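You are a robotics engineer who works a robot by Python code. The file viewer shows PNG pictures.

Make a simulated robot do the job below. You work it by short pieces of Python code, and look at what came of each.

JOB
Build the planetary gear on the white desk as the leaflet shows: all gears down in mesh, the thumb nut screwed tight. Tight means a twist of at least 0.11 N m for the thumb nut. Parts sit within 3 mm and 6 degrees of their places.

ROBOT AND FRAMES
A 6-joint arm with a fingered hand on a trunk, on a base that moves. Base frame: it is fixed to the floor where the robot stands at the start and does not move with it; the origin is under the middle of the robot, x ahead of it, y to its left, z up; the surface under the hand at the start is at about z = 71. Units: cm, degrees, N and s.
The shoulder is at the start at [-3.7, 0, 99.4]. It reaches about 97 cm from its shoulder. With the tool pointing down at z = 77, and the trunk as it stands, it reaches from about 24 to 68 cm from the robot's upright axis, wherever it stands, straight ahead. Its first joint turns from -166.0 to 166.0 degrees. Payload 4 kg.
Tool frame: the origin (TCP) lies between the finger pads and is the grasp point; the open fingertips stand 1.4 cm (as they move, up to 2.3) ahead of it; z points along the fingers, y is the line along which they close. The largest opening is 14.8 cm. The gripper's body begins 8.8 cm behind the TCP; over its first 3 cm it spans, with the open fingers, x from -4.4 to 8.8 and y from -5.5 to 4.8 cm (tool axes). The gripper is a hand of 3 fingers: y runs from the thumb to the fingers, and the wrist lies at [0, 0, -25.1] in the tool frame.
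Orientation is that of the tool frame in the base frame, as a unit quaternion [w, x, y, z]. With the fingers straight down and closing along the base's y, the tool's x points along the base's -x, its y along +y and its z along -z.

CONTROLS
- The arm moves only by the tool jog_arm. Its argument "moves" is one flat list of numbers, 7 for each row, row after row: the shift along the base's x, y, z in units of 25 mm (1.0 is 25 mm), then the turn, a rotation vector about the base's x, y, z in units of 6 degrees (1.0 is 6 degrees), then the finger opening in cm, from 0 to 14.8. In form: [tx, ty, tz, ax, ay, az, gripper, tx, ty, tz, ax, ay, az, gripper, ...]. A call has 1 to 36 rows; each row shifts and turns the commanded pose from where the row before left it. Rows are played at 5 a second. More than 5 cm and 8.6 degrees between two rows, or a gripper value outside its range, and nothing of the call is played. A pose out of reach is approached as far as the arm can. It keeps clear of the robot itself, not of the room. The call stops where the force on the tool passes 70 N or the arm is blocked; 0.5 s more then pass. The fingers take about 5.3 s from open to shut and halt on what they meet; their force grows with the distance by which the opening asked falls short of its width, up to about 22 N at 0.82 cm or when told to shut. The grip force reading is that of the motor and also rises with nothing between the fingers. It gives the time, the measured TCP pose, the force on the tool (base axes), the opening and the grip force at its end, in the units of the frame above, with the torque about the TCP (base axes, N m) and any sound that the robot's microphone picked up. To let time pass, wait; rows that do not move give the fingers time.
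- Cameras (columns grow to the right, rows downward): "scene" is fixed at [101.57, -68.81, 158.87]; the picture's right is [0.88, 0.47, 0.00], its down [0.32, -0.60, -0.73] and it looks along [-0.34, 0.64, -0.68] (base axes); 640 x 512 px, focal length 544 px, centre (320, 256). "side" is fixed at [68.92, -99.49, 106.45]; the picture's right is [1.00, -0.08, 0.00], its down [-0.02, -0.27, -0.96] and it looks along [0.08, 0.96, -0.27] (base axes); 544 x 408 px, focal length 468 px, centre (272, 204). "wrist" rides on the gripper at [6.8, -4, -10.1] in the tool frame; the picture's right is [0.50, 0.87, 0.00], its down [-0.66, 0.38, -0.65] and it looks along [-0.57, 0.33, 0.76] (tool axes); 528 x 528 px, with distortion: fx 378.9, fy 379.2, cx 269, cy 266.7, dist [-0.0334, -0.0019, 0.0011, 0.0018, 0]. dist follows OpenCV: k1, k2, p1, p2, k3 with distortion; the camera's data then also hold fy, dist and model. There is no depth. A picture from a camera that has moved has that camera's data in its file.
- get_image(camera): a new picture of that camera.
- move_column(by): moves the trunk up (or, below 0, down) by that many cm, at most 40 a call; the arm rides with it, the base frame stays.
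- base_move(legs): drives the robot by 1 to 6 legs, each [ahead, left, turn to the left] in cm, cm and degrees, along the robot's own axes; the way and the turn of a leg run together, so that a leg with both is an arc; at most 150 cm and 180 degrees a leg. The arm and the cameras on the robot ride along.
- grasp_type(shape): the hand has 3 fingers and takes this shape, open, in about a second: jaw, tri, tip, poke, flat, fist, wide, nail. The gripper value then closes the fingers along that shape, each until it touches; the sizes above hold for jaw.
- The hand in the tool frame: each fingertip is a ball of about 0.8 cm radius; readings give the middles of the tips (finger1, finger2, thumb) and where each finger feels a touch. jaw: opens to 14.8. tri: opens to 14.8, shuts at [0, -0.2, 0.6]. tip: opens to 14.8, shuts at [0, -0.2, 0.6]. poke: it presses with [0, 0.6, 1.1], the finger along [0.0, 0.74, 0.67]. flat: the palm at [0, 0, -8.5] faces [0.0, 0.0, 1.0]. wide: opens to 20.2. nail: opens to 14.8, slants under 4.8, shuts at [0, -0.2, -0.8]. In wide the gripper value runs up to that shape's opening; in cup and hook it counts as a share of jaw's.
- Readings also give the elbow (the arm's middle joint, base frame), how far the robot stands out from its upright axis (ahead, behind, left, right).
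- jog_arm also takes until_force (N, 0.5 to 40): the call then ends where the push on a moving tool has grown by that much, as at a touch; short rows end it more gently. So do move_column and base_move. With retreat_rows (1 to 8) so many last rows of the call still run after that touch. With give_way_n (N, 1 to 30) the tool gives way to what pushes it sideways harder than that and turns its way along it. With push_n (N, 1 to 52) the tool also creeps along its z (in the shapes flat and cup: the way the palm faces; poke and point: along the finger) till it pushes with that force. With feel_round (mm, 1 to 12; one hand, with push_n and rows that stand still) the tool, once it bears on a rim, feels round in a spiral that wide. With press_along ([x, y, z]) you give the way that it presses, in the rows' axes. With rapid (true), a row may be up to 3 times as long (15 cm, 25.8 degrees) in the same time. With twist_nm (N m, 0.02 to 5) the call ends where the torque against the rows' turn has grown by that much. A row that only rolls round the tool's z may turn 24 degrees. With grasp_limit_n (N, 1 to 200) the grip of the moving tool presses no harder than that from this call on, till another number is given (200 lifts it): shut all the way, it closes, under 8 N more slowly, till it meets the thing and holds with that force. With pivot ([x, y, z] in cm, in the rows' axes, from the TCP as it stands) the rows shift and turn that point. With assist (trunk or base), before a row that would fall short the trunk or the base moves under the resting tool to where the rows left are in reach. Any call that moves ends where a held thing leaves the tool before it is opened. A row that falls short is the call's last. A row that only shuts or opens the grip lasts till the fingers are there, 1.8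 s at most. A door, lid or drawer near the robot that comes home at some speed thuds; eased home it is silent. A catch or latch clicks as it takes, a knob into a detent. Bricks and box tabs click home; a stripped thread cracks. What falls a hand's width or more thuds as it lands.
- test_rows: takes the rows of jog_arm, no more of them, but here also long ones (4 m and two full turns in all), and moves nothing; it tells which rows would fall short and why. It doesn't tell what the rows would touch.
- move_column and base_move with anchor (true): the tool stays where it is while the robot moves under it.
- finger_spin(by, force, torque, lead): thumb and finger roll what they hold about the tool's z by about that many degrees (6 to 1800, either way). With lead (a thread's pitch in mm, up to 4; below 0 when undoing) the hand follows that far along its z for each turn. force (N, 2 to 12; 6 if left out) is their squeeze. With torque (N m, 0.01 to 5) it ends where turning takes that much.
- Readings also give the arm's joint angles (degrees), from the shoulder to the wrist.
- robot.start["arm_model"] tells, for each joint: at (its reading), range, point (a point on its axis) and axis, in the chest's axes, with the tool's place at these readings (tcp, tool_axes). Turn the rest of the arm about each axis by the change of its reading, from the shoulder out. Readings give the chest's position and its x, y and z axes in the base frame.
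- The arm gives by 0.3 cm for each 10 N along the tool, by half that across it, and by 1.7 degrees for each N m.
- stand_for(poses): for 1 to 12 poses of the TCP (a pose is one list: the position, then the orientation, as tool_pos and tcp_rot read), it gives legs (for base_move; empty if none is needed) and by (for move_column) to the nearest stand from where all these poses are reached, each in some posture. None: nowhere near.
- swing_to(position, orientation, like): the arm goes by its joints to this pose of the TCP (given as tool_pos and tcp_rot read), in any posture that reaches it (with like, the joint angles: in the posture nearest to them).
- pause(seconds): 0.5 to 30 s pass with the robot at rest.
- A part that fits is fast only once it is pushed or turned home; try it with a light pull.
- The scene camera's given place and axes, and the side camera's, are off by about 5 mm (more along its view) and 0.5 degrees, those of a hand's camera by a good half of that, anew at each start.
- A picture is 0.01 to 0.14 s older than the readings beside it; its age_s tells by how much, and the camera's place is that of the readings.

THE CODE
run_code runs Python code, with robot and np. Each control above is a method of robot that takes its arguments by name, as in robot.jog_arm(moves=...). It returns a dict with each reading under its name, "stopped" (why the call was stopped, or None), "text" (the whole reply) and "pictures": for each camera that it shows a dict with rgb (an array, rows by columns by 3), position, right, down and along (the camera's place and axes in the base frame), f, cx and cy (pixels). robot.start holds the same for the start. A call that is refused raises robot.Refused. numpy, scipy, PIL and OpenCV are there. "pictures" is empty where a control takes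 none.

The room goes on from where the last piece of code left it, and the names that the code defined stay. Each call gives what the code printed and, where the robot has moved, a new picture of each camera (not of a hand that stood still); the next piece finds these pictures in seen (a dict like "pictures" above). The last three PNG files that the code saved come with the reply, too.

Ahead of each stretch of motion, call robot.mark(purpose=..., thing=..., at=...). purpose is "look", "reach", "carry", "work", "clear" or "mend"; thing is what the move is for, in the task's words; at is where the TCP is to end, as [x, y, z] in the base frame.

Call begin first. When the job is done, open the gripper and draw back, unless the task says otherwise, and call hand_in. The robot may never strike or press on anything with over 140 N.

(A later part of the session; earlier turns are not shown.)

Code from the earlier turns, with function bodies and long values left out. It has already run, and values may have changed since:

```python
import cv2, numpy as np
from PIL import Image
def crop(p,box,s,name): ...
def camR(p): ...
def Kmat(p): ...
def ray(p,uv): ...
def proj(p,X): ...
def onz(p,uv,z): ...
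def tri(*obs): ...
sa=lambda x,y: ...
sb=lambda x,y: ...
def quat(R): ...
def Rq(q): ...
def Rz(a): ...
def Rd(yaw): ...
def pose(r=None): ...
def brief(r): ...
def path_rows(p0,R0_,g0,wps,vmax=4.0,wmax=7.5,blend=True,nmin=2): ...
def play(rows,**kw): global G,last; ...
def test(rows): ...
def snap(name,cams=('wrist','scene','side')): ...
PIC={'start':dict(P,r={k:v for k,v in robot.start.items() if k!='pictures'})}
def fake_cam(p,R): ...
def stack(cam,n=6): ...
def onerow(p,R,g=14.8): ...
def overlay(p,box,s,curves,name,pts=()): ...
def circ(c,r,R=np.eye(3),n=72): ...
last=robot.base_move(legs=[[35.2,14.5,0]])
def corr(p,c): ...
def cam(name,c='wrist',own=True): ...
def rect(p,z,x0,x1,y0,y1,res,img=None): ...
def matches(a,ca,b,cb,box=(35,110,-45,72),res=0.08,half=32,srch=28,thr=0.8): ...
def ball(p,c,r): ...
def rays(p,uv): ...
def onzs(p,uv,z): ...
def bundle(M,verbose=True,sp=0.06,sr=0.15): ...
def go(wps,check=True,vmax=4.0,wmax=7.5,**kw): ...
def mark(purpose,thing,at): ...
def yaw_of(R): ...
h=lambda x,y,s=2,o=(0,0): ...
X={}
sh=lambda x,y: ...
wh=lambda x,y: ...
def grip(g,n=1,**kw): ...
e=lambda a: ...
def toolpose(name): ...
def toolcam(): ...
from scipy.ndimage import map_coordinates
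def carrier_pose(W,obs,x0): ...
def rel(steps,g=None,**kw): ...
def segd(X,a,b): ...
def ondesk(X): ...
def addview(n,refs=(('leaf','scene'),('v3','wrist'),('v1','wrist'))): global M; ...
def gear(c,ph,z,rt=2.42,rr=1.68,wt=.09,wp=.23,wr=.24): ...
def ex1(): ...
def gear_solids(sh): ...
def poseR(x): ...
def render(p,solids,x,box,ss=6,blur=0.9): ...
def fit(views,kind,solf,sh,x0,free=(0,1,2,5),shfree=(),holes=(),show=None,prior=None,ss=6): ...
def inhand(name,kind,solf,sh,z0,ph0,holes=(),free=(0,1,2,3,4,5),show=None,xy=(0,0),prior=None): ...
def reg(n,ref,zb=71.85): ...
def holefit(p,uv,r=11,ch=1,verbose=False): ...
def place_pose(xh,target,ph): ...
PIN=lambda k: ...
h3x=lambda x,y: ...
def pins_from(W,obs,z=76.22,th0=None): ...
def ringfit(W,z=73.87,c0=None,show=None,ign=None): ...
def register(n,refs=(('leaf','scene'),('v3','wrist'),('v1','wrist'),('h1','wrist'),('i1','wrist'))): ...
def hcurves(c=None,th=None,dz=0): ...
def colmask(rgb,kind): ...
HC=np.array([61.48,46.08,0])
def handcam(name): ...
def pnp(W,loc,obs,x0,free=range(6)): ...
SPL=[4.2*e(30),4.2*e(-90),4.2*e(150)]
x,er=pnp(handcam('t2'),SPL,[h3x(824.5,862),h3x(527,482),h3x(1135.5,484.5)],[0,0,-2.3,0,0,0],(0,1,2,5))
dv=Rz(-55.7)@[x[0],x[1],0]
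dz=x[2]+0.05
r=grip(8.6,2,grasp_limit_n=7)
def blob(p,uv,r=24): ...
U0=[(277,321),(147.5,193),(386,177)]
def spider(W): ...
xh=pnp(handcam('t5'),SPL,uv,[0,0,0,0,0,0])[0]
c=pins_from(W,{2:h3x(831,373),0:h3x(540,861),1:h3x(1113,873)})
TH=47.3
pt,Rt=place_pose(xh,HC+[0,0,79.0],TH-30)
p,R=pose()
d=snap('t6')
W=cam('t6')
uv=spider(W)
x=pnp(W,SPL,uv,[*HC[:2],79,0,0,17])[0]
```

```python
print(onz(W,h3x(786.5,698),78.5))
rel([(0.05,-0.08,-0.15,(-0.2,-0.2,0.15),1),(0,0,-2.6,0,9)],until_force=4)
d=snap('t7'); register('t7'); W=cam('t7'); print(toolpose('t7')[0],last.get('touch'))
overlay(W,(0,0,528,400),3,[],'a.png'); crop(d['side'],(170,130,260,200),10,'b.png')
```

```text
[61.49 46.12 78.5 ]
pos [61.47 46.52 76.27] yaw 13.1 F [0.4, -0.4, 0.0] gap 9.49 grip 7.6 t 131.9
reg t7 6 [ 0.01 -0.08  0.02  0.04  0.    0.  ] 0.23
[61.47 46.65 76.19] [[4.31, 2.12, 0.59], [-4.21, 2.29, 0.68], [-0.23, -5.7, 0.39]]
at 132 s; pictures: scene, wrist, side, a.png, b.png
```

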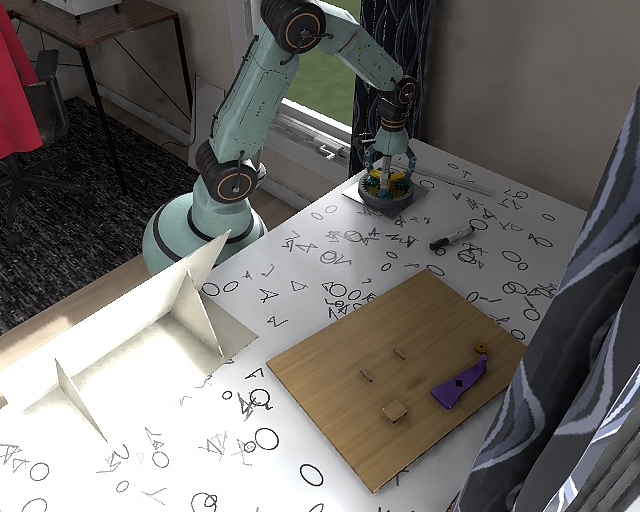

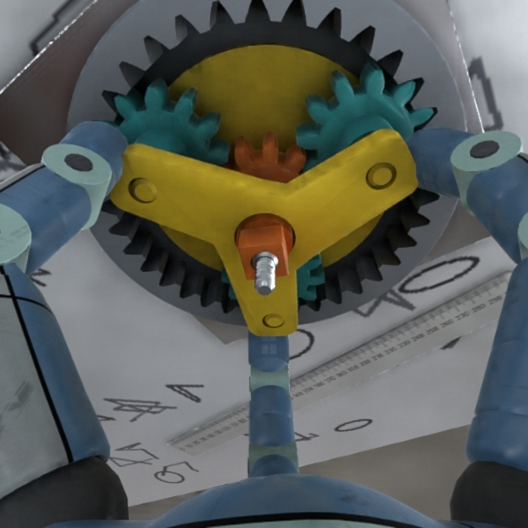

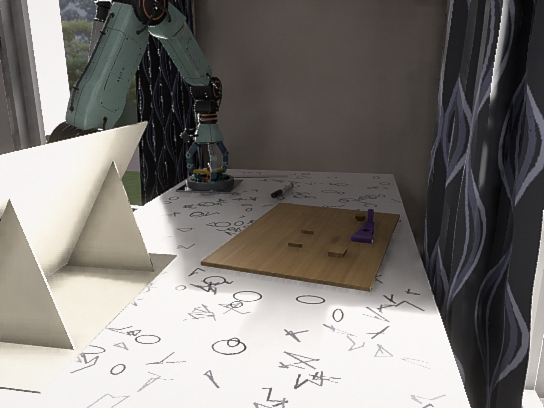

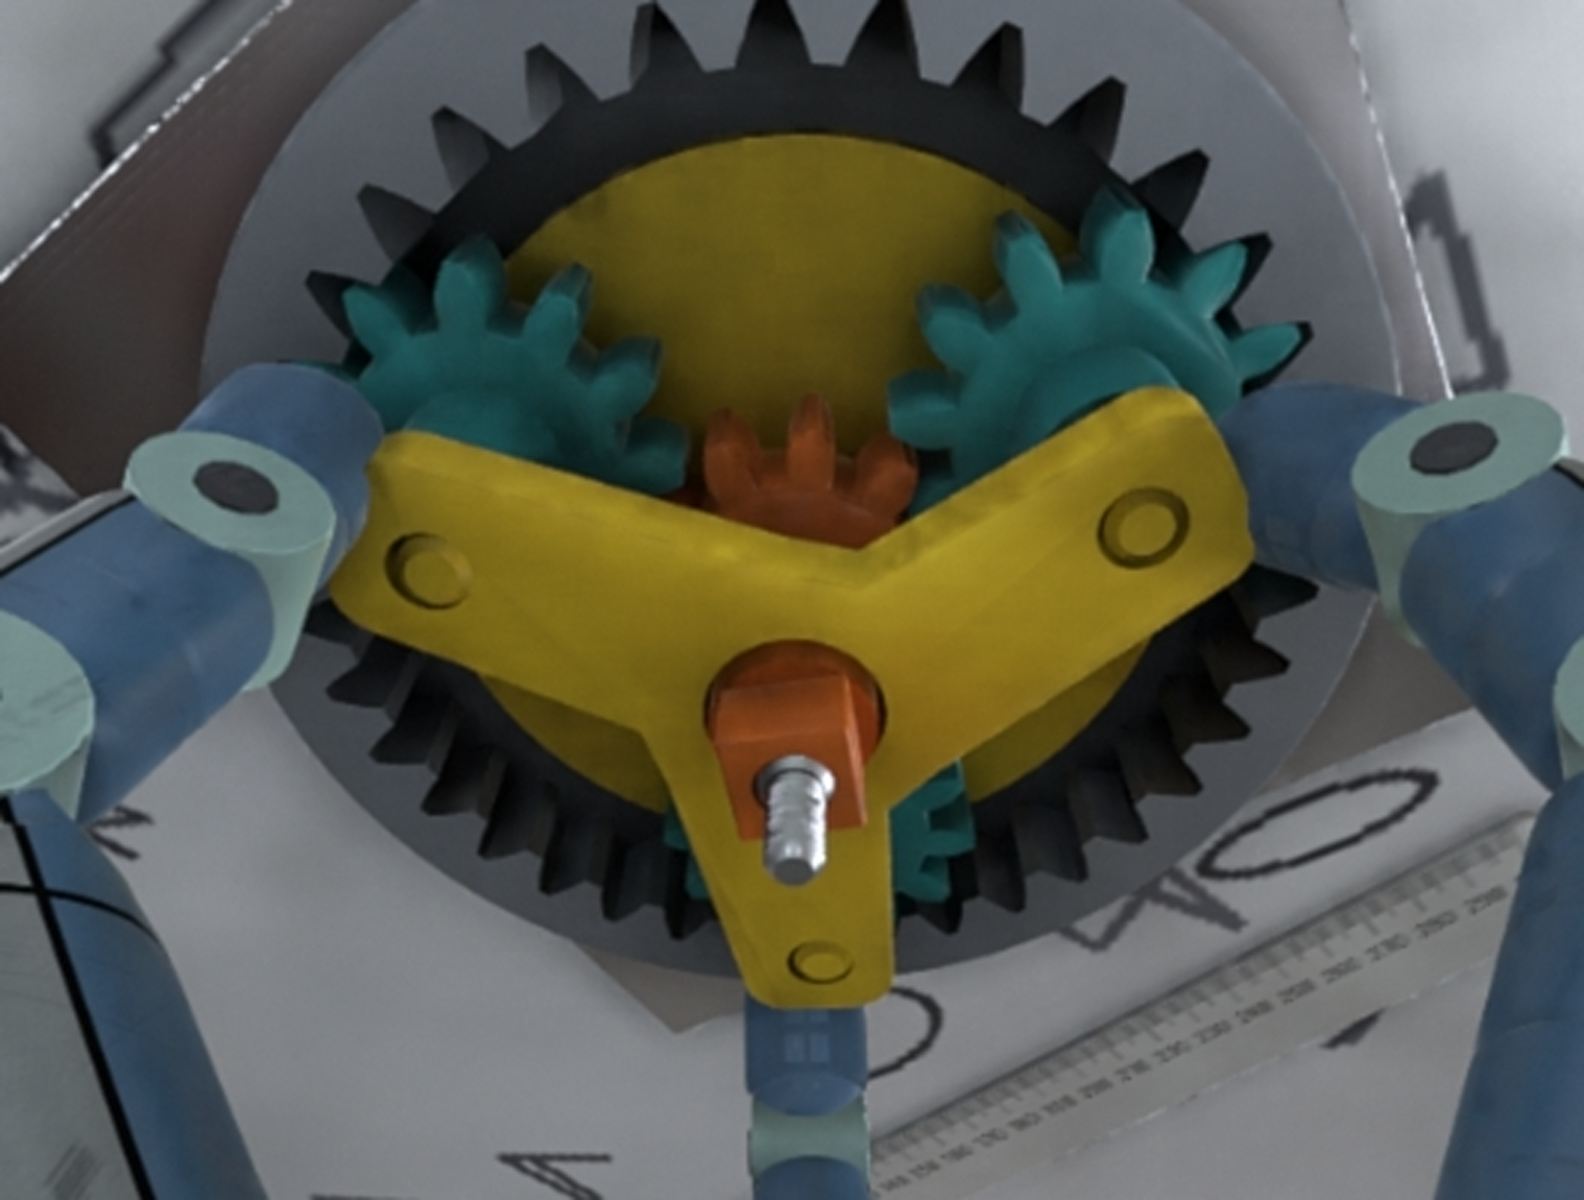

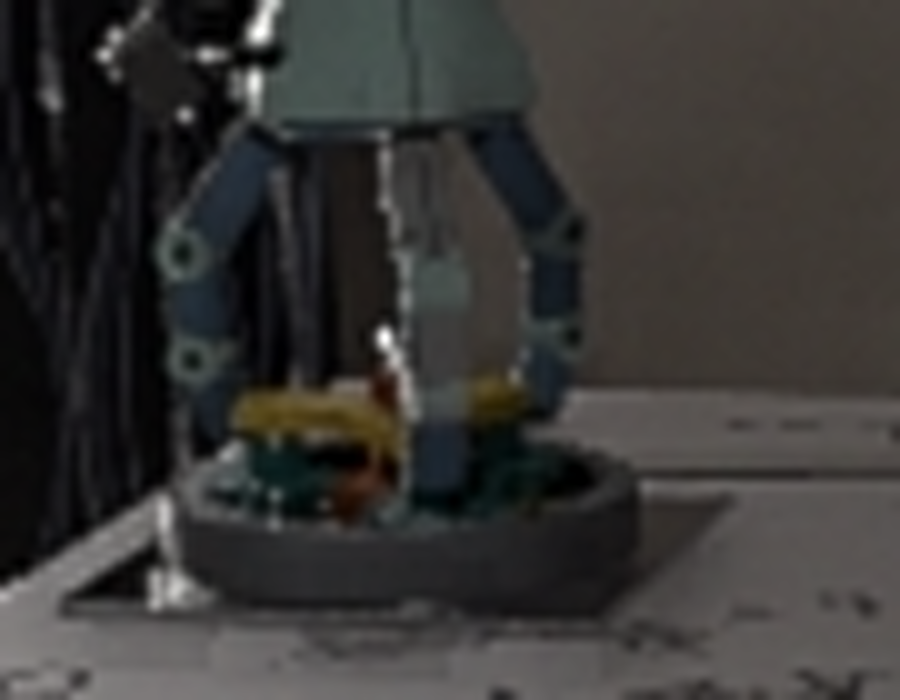

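```python
p,R=pose()
mark('clear','carrier top plate',p+[0,0,6])
grip(12.0); snap('t8')
x=X['knob']; mark('reach','crank',(x[0],x[1],75.1))
go([(p+[0,0,5.8],R,12),([x[0]-8,x[1]+9,81.5],Rd(7),3.2),([x[0]-.3,x[1]+.3,80.5],Rd(5.3),3.2),([x[0],x[1],78.5],Rd(5.3),3.2)],grasp_limit_n=20)
d=snap('r1')
crop(PIC['t8']['wrist'],(0,0,528,400),3,'a.png');crop(d['wrist'],(0,0,528,400),3,'b.png'); print(toolpose('r1')[0])
```

```text
19 rows; pos [99.85  0.48 78.65] err [0.02 0.15 0.15] rot err [ 0.46 -0.09  0.32] F [0.0, 0.0, 0.1] gap 3.19 grip 0.1
[99.89  0.34 78.6 ]
at 137 s; pictures: scene, wrist, side, a.png, b.png
```

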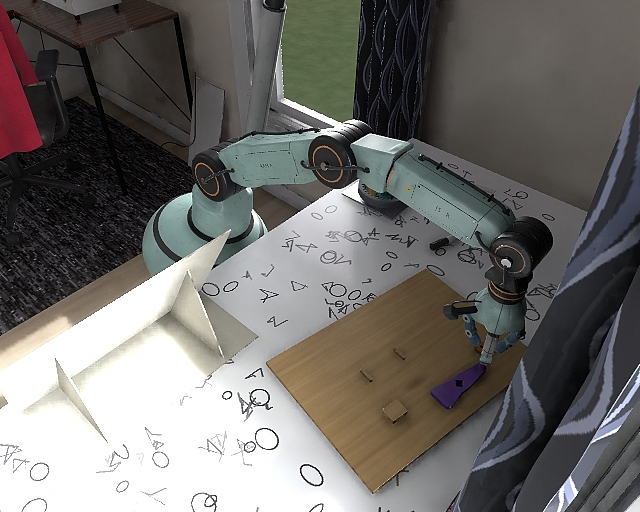

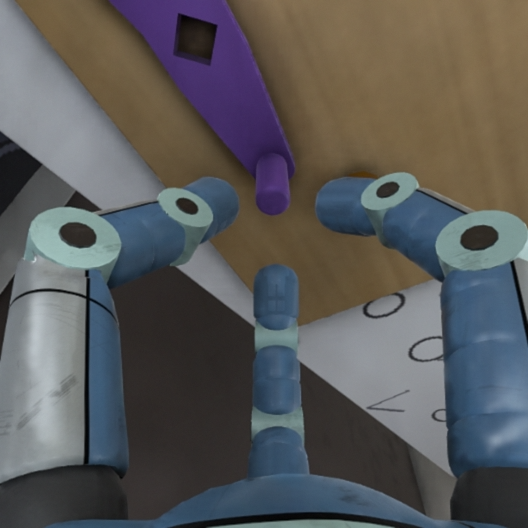

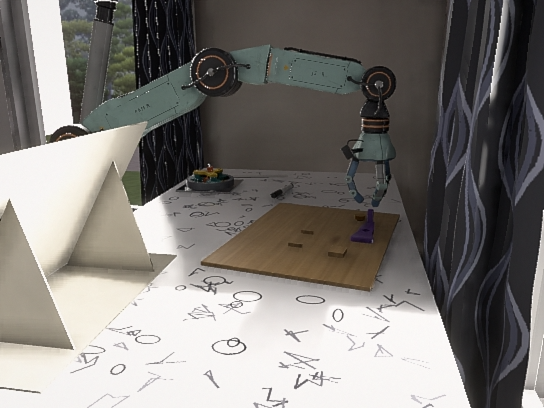

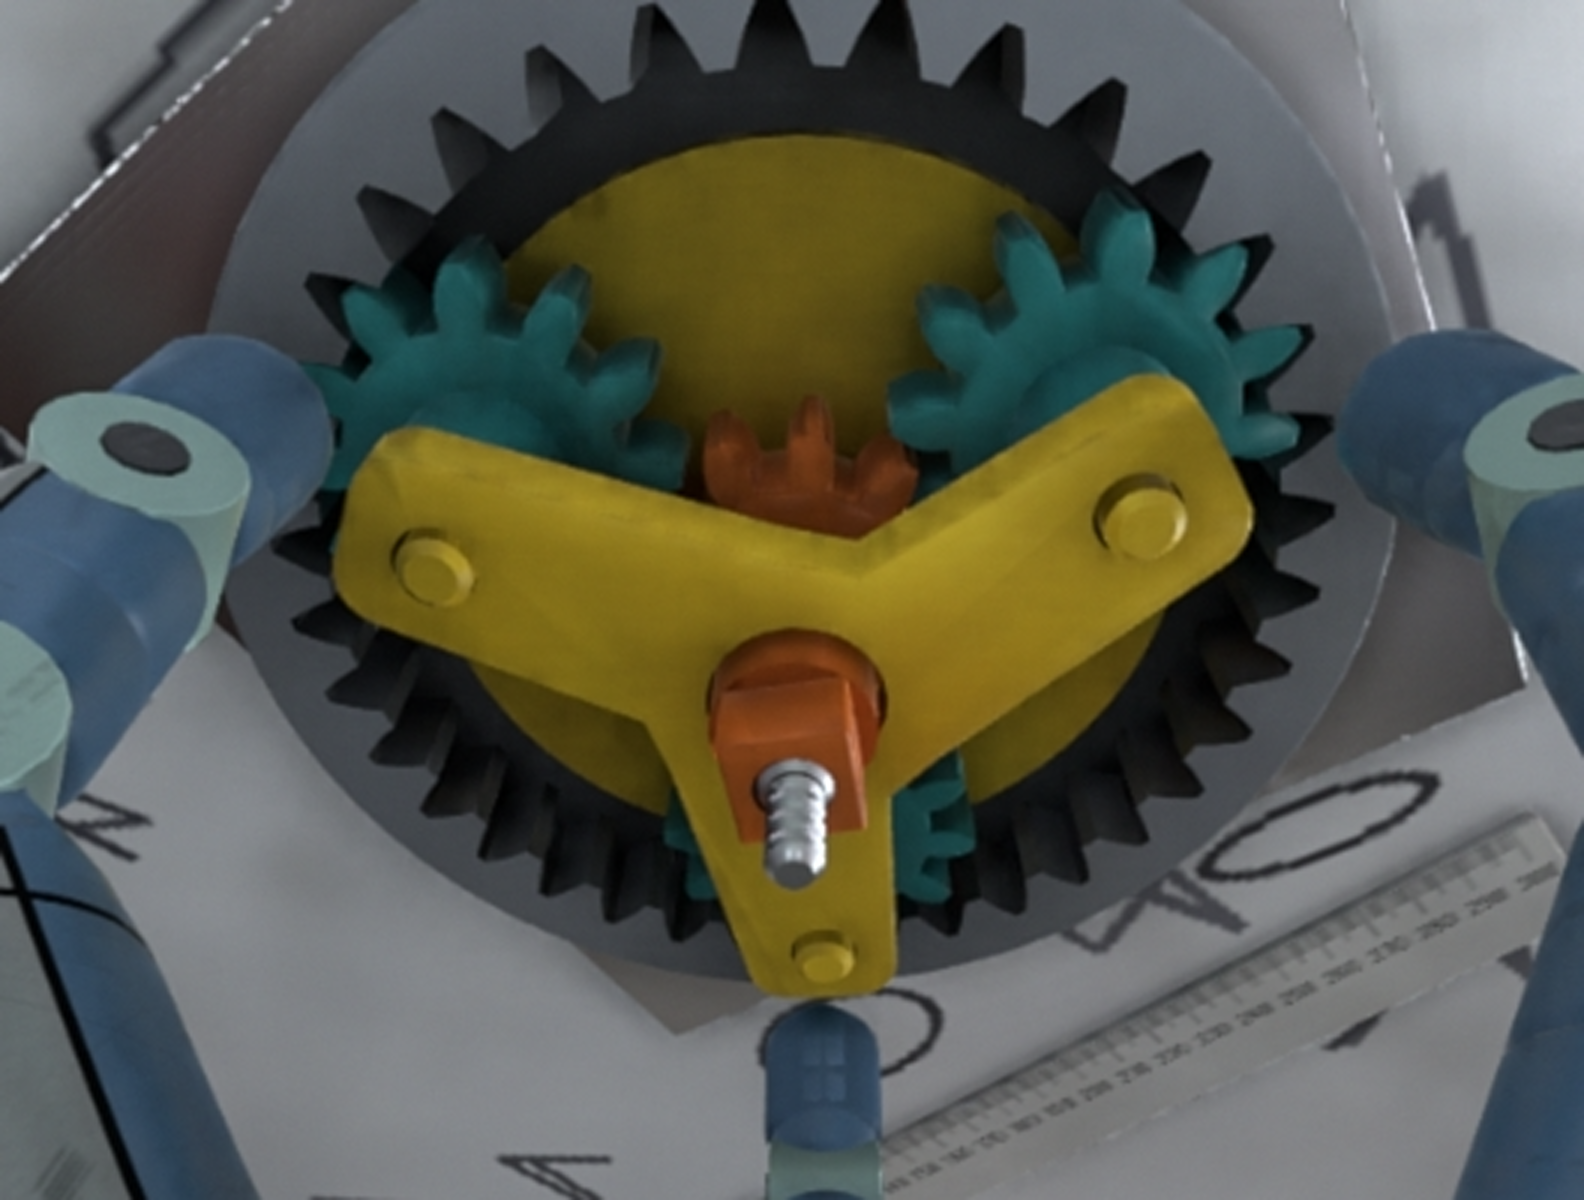

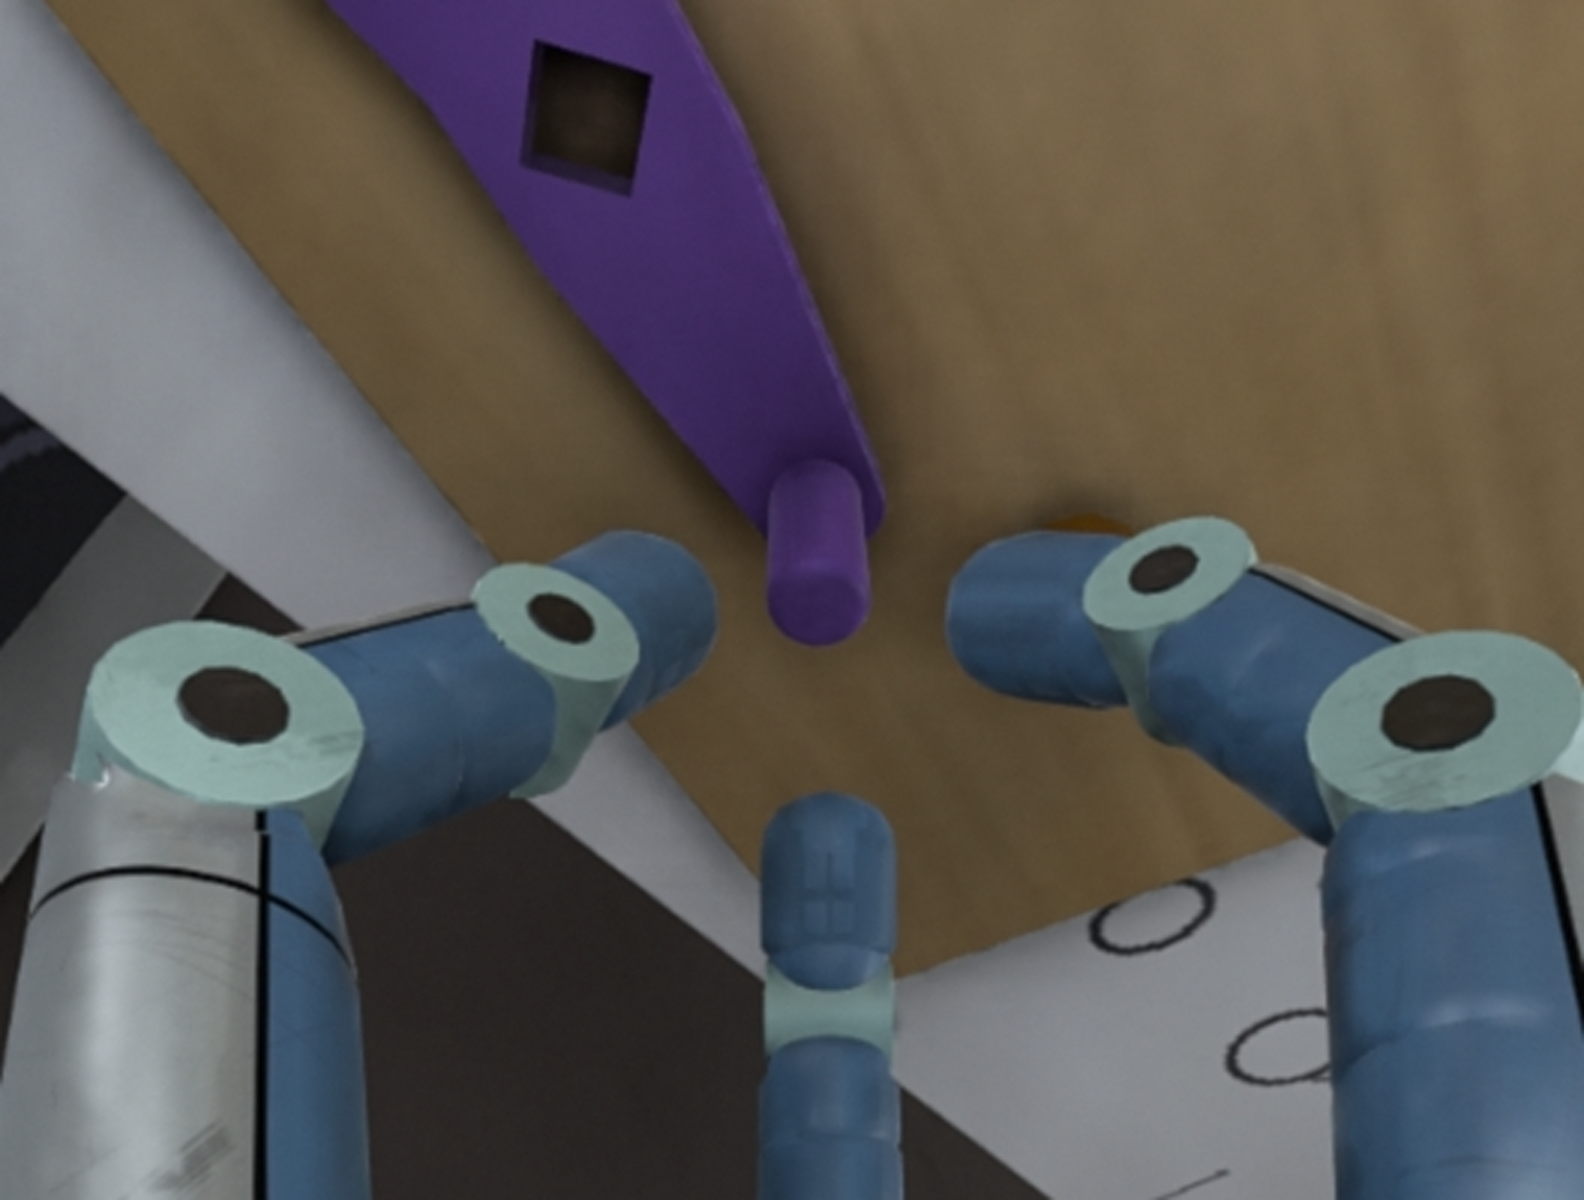

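```python
register('r1'); W=cam('r1'); p,R=toolpose('r1'); kn=onz(W,h3x(818,603),75.69); print(p,kn)
sq=np.array([onz(W,h3x(*u),72.69) for u in((535,40),(653,76),(632,197),(520,163))]); print(sq,sq.mean(0),np.linalg.norm(sq-np.roll(sq,1,0),axis=1),np.linalg.norm(sq.mean(0)[:2]-kn[:2]))
dv=kn-p
rel([(dv[0],dv[1],-2.8,(-0.4,0.1,0),3),(0,0,-0.7,0,1)])
snap('r2')
r=grip(0,2); print(r['finger_gap'],r['grip_force'],r['fingertips'],r.get('touch'))
snap('r3')
if 0.3<r['finger_gap']<1.5:
    mark('carry','crank',(60.8,52,79.7))
    rel([(0,0,0.5,0,1),(-0.3,0.2,1.8,0,3)])
d=snap('r4')
Image.fromarray(np.vstack([PIC['r3']['wrist']['rgb'][:300,100:400],PIC['r4']['wrist']['rgb'][:300,100:400]]).reshape(2,300,300,3).transpose(1,0,2,3).reshape(300,600,3)).resize((1800,900),Image.BICUBIC).save('a.png')
crop(d['side'],(330,170,410,250),10,'b.png')
```

```text
few matches 0
[99.89  0.34 78.6 ] [99.89  0.22 75.69]
[[96.95 -6.11 72.69]
 [96.46 -4.75 72.69]
 [97.8  -4.26 72.69]
 [98.27 -5.64 72.69]] [97.37 -5.19 72.69] [1.41 1.45 1.43 1.46] 5.963514809238989
pos [99.87  0.23 75.07] yaw 5.0 F [-0.3, -0.8, -0.1] gap 3.19 grip 0.0 t 138.7
1.06 19.8 [[1.02, 0.67, 0.51], [-0.86, 0.58, 0.39], [-0.01, -1.24, 0.4]] [[0.65, 0.33, 0.47], [-0.51, 0.36, 0.65], [0.02, -0.71, 0.52]]
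pos [99.51  0.21 77.35] yaw 5.0 F [1.3, 0.4, 0.0] gap 1.06 grip 20.4 t 141.3
at 141 s; pictures: scene, wrist, side, a.png, b.png
```

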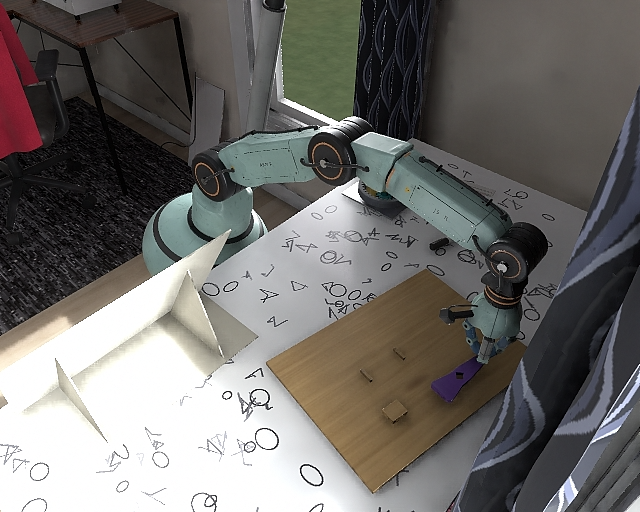

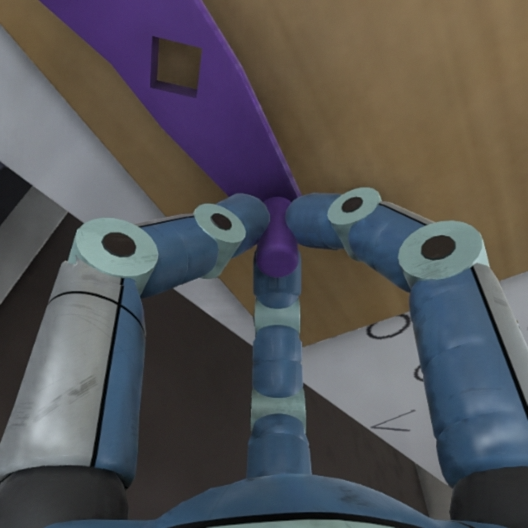

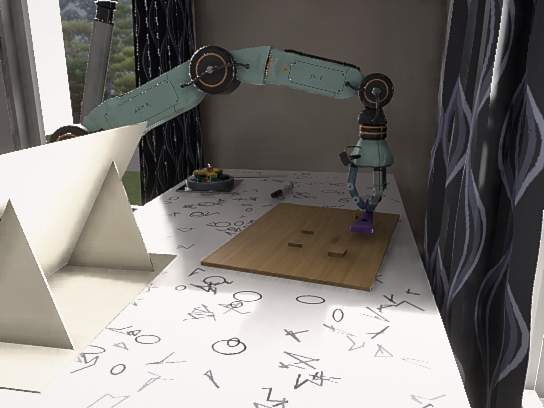

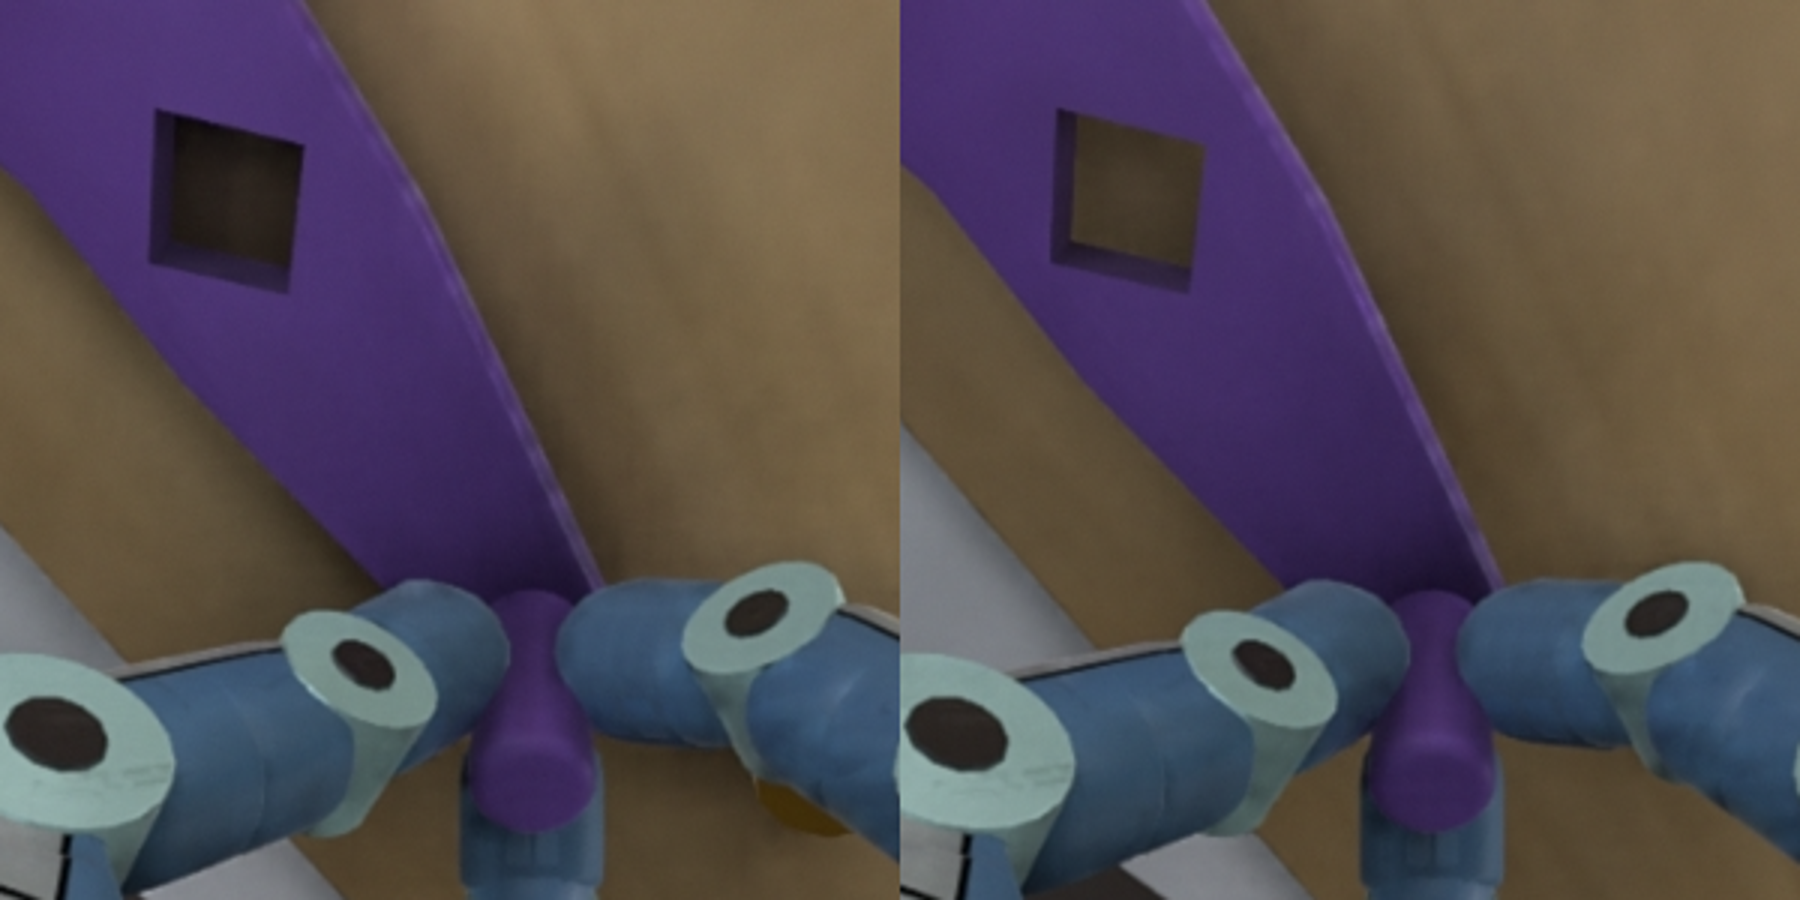

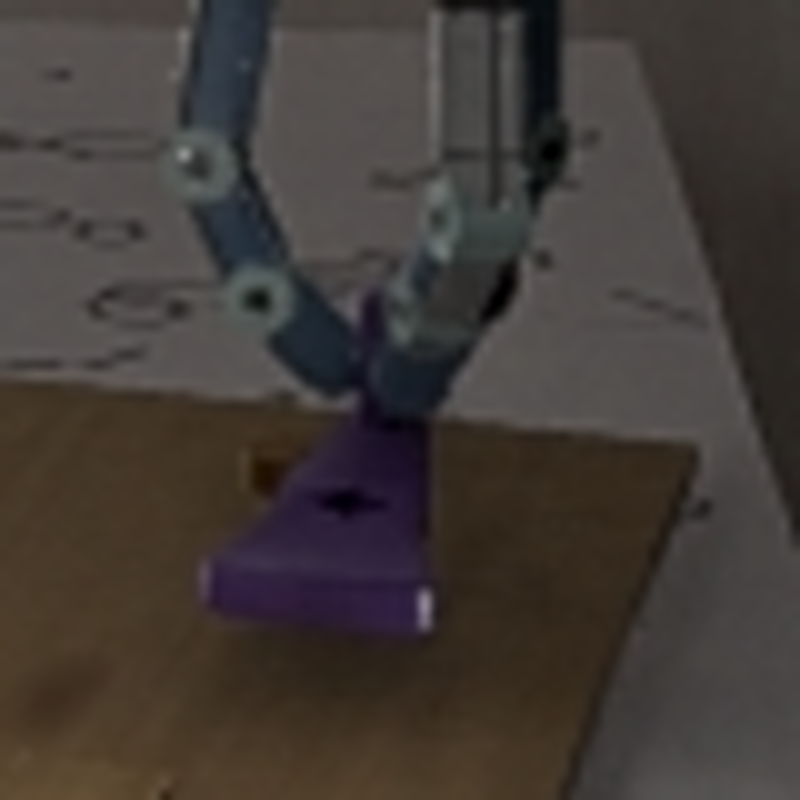

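```python
register('t8'); W=cam('t8')
sq=np.array([onz(W,h3x(*u),77.35) for u in((722,743),(856,731),(866,829),(740,842))]); v=sq-sq.mean(0); print(sq.mean(0),np.hypot(v[:,0],v[:,1]),np.degrees(np.arctan2(v[:,1],v[:,0]))%90)
SQA=90+np.mean(np.degrees(np.arctan2(v[:,1],v[:,0]))%90); print(SQA)
q=1.44/np.sqrt(2)
CRL=[[-q,0,0],[0,q,0],[q,0,0],[0,-q,0],[5.98,0,3.0]]
o=[h(a-900,b,3,(100,0)) for a,b in((1057,107),(1206,146),(1190,294),(1050,263),(1431,787))]
xh,er=pnp(handcam('r4'),CRL,o,[-3,-5,-2.4,0,0,60]); print(xh,er)
xh,er=pnp(handcam('r4'),CRL,o,[-3,-5,-2.4,0,0,60],(0,1,2,5)); print(xh,er)
pt,Rt=place_pose(xh,[61.49,46.1,78.75],SQA); print(pt,yaw_of(Rt))
p,R=pose()
if abs(SQA-96)<5:
    go([(p+[-3.5,3.5,6],R,0),(pt+[0.0,0,3.2],Rt,0),(pt+[0,0,1.0],Rt,0)],vmax=3.5)
    d=snap('r5'); register('r5'); W=cam('r5')
    overlay(W,(0,0,528,400),3,hcurves(),'a.png'); overlay(W,(130,10,230,120),9,hcurves()[2:3],'b.png')
```

```text
reg t8 6 [-0.02 -0.09  0.03  0.04 -0.01  0.01] 0.11
[61.51 46.16 77.35] [0.96 0.97 0.95 0.99] [4.52 3.95 5.73 4.36]
94.63971006051034
[-2.94 -5.29 -2.09  0.13  0.95 61.61] 0.5523140580290686
[-2.93 -5.29 -2.1   0.    0.   61.35] 0.5784340632506826
[61.04 52.13 80.85] 33.2896845179897
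22 rows; pos [61.15 52.4  81.67] err [ 0.11  0.27 -0.18] rot err [-0.44 -0.13 -0.04] F [0.5, 0.1, -0.7] gap 1.07 grip 20.0
few matches 2
at 146 s; pictures: scene, wrist, side, a.png, b.png
```

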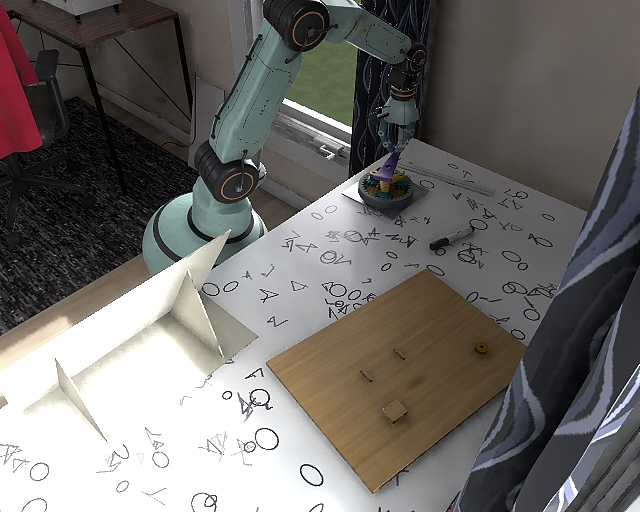

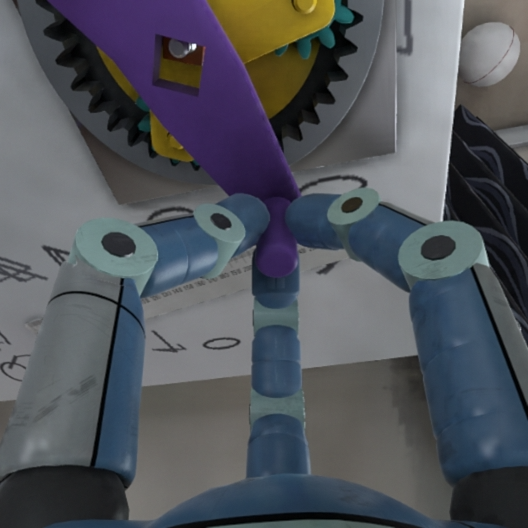

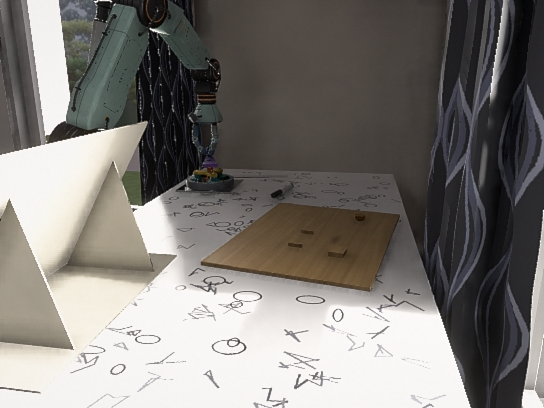

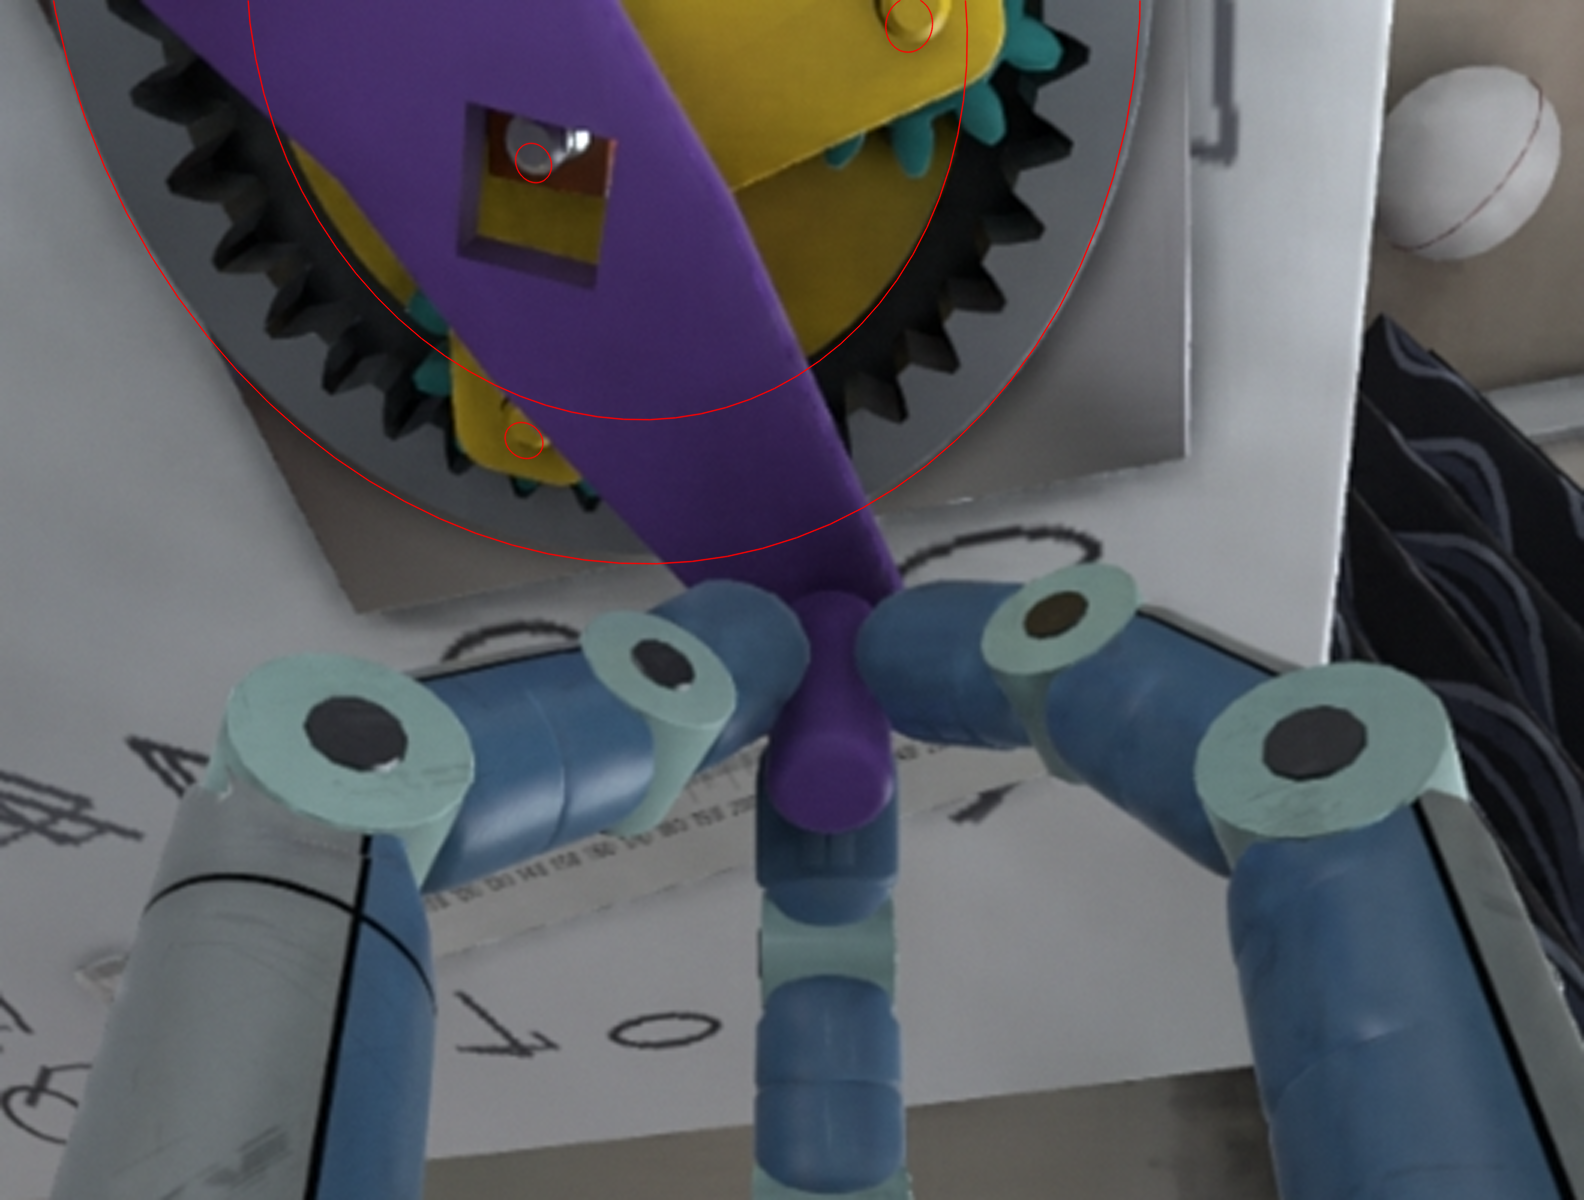

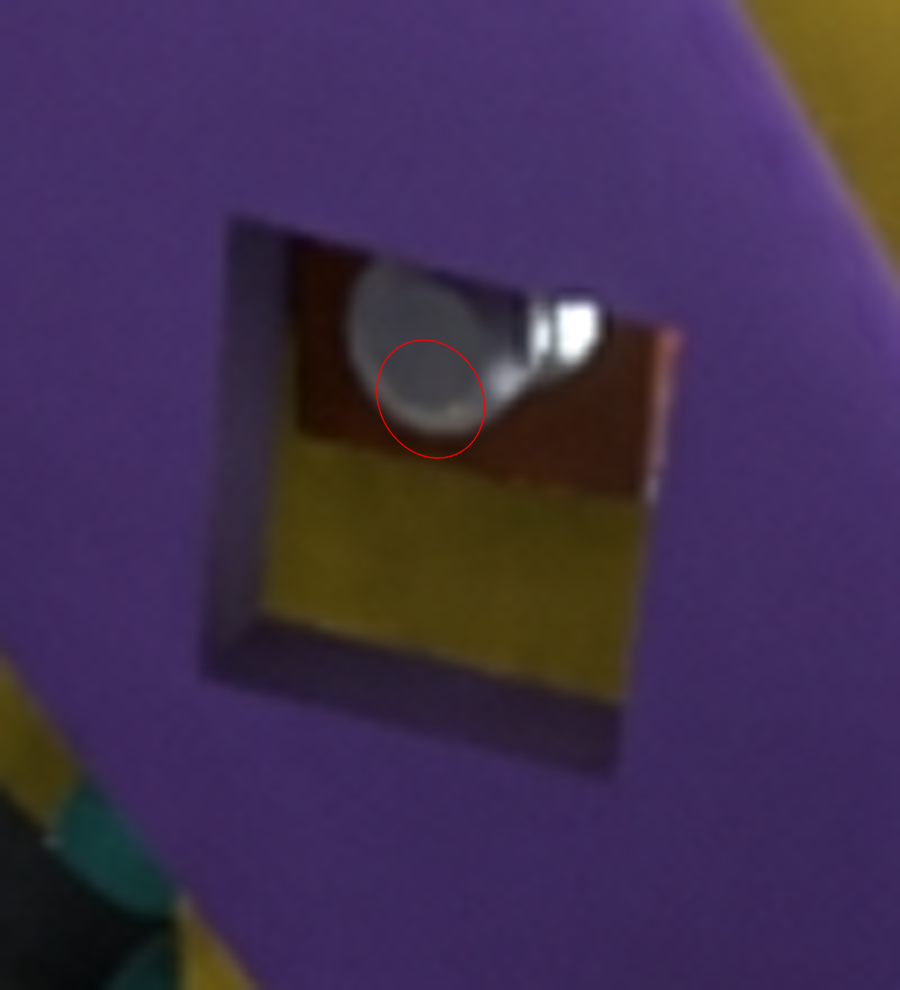

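```python
hz=lambda a,b:h(a,b,9,(130,10))
o=[hz(228,212),hz(682,329),hz(617,780),hz(197,677),h3x(831,787)]
x,er=pnp(W,CRL,o,[61.5,46.2,79.6,0,0,95]); print(x,er,toolpose('r5')[0])
x,er=pnp(W,CRL,o,[61.5,46.2,79.6,0,0,95],(0,1,2,5)); print(x,er)
tip=onz(W,hz(415,345),78.5); a,b=onz(W,hz(300,437),77.35),onz(W,hz(640,498),77.35); ang=np.degrees(np.arctan2(*(b-a)[1::-1])); print(tip,ang,(ang-45)%90, np.cross((b-a)/np.linalg.norm(b-a),tip-a)[2])
dyaw=94.6-x[5]; p=toolpose('r5')[0]
dv=(tip+Rz(dyaw)@(p-x[:3]))-p; print(dv,dyaw)
rel([(dv[0],dv[1],-0.4,dyaw,2),(0,0,78.45-x[2]+0.4,0,2)])
d=snap('r6'); W=cam('r6'); overlay(W,(130,10,230,120),9,[],'b.png');
```

```text
[61.37 46.28 79.55 -0.81  0.48 93.81] 0.516626768221812 [61.02 52.33 81.58]
[61.38 46.28 79.52  0.    0.   93.84] 0.4667237549533638
[61.43 45.91 78.5 ] 143.42231005271626 8.422310052716256 0.6471148628179049
[-0.03 -0.37 -1.02] 0.7569723361251732
pos [61.06 52.19 80.55] yaw 34.2 F [-0.8, 0.4, -0.5] gap 1.07 grip 20.1 t 147.4
at 147 s; pictures: scene, wrist, side, b.png
```

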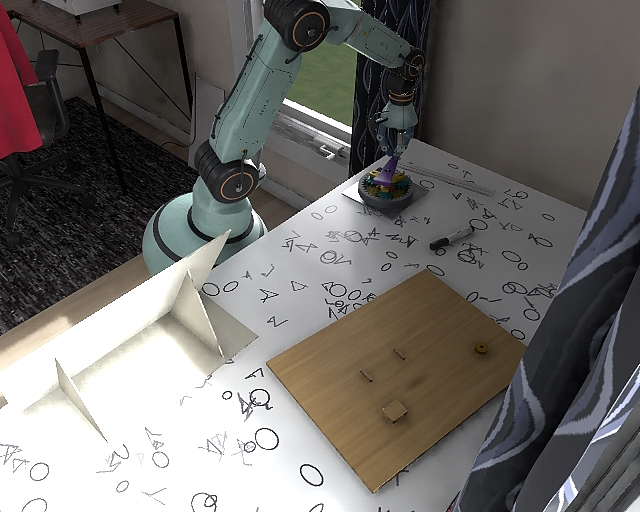

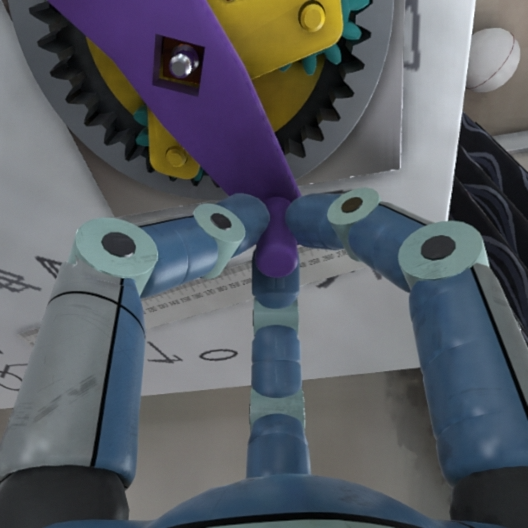

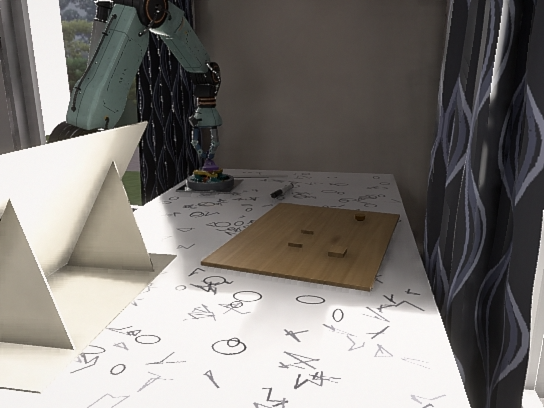

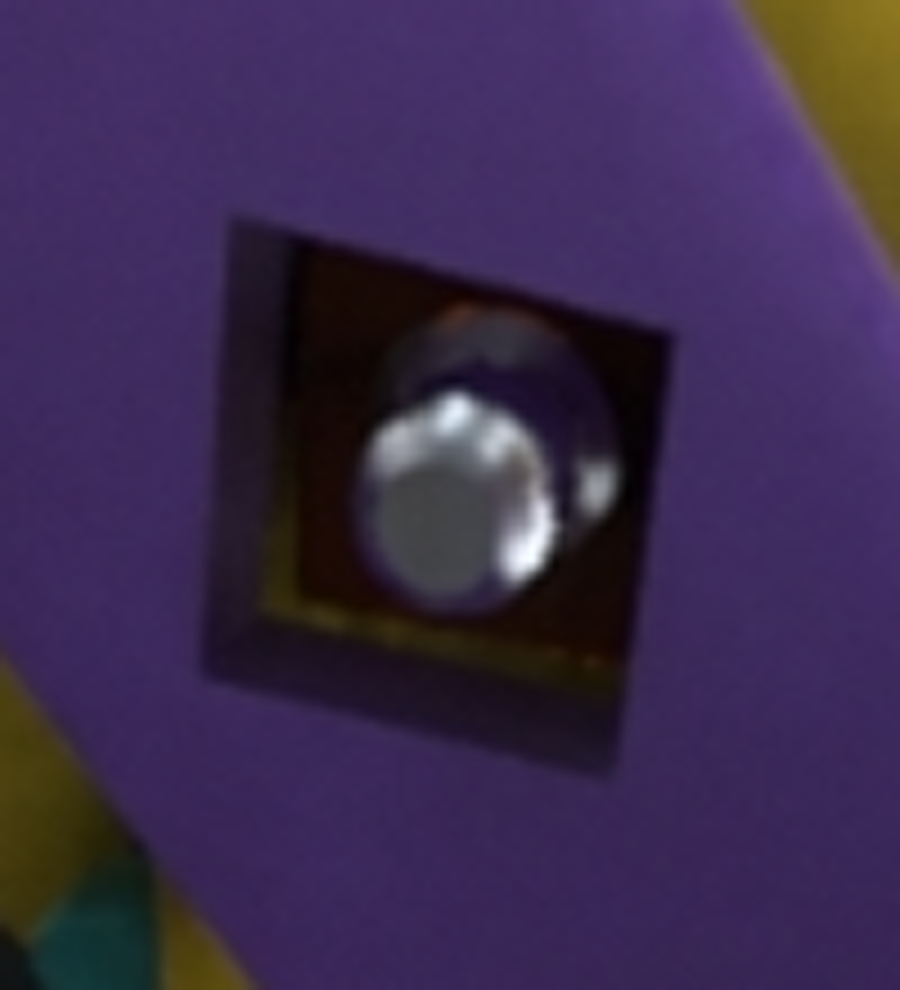

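```python
w=stack('wrist',12); g=(np.clip(w['rgbf']/110,0,1)**0.7*255).astype(np.uint8)
W=dict(cam('r6'),rgb=g)
o=[hz(230,212),hz(679,331),hz(616,781),hz(198,677),h3x(831,787)]
x,er=pnp(W,CRL,o,[61.5,46.2,78.6,0,0,95],(0,1,2,5)); print(x,er,toolpose('r6')[0])
tip=onz(W,hz(430,527),78.5); print(tip)
def sqc(c,a,s,z): return np.array([np.array([c[0],c[1],z])+s/np.sqrt(2)*e(a+90*k) for k in range(5)])
a=overlay(W,(140,25,215,105),11,[],None)
b=overlay(W,(140,25,215,105),11,[sqc(tip,97.5,1.36,77.35),(sqc(x,x[5],1.44,x[2]),(0,255,0)),(sqc(x,x[5],1.44,x[2]-.85),(0,255,255))],None)
Image.fromarray(np.hstack([a,b])).save('a.png')
ims=[]
for n in('s7','t8'):
    Wn=cam(n); c=onz(Wn,h3x(*{'s7':(818,882),'t8':(794,872)}[n]),78.5); u=proj(Wn,[*c[:2],77.35])[0].astype(int)
    ims.append(overlay(dict(Wn,rgb=np.clip(Wn['rgb']*1.7,0,255).astype(np.uint8)),(u[0]-38,u[1]-38,u[0]+38,u[1]+38),11,[(sqc(c,97.5,1.36,77.3),(0,255,255))],None))
Image.fromarray(np.hstack(ims)).save('b.png')
```

```text
[61.52 45.85 78.56  0.    0.   94.58] 0.39498979284469016 [61.07 51.89 80.64]
[61.57 45.91 78.5 ]
at 147 s; pictures: a.png, b.png
```

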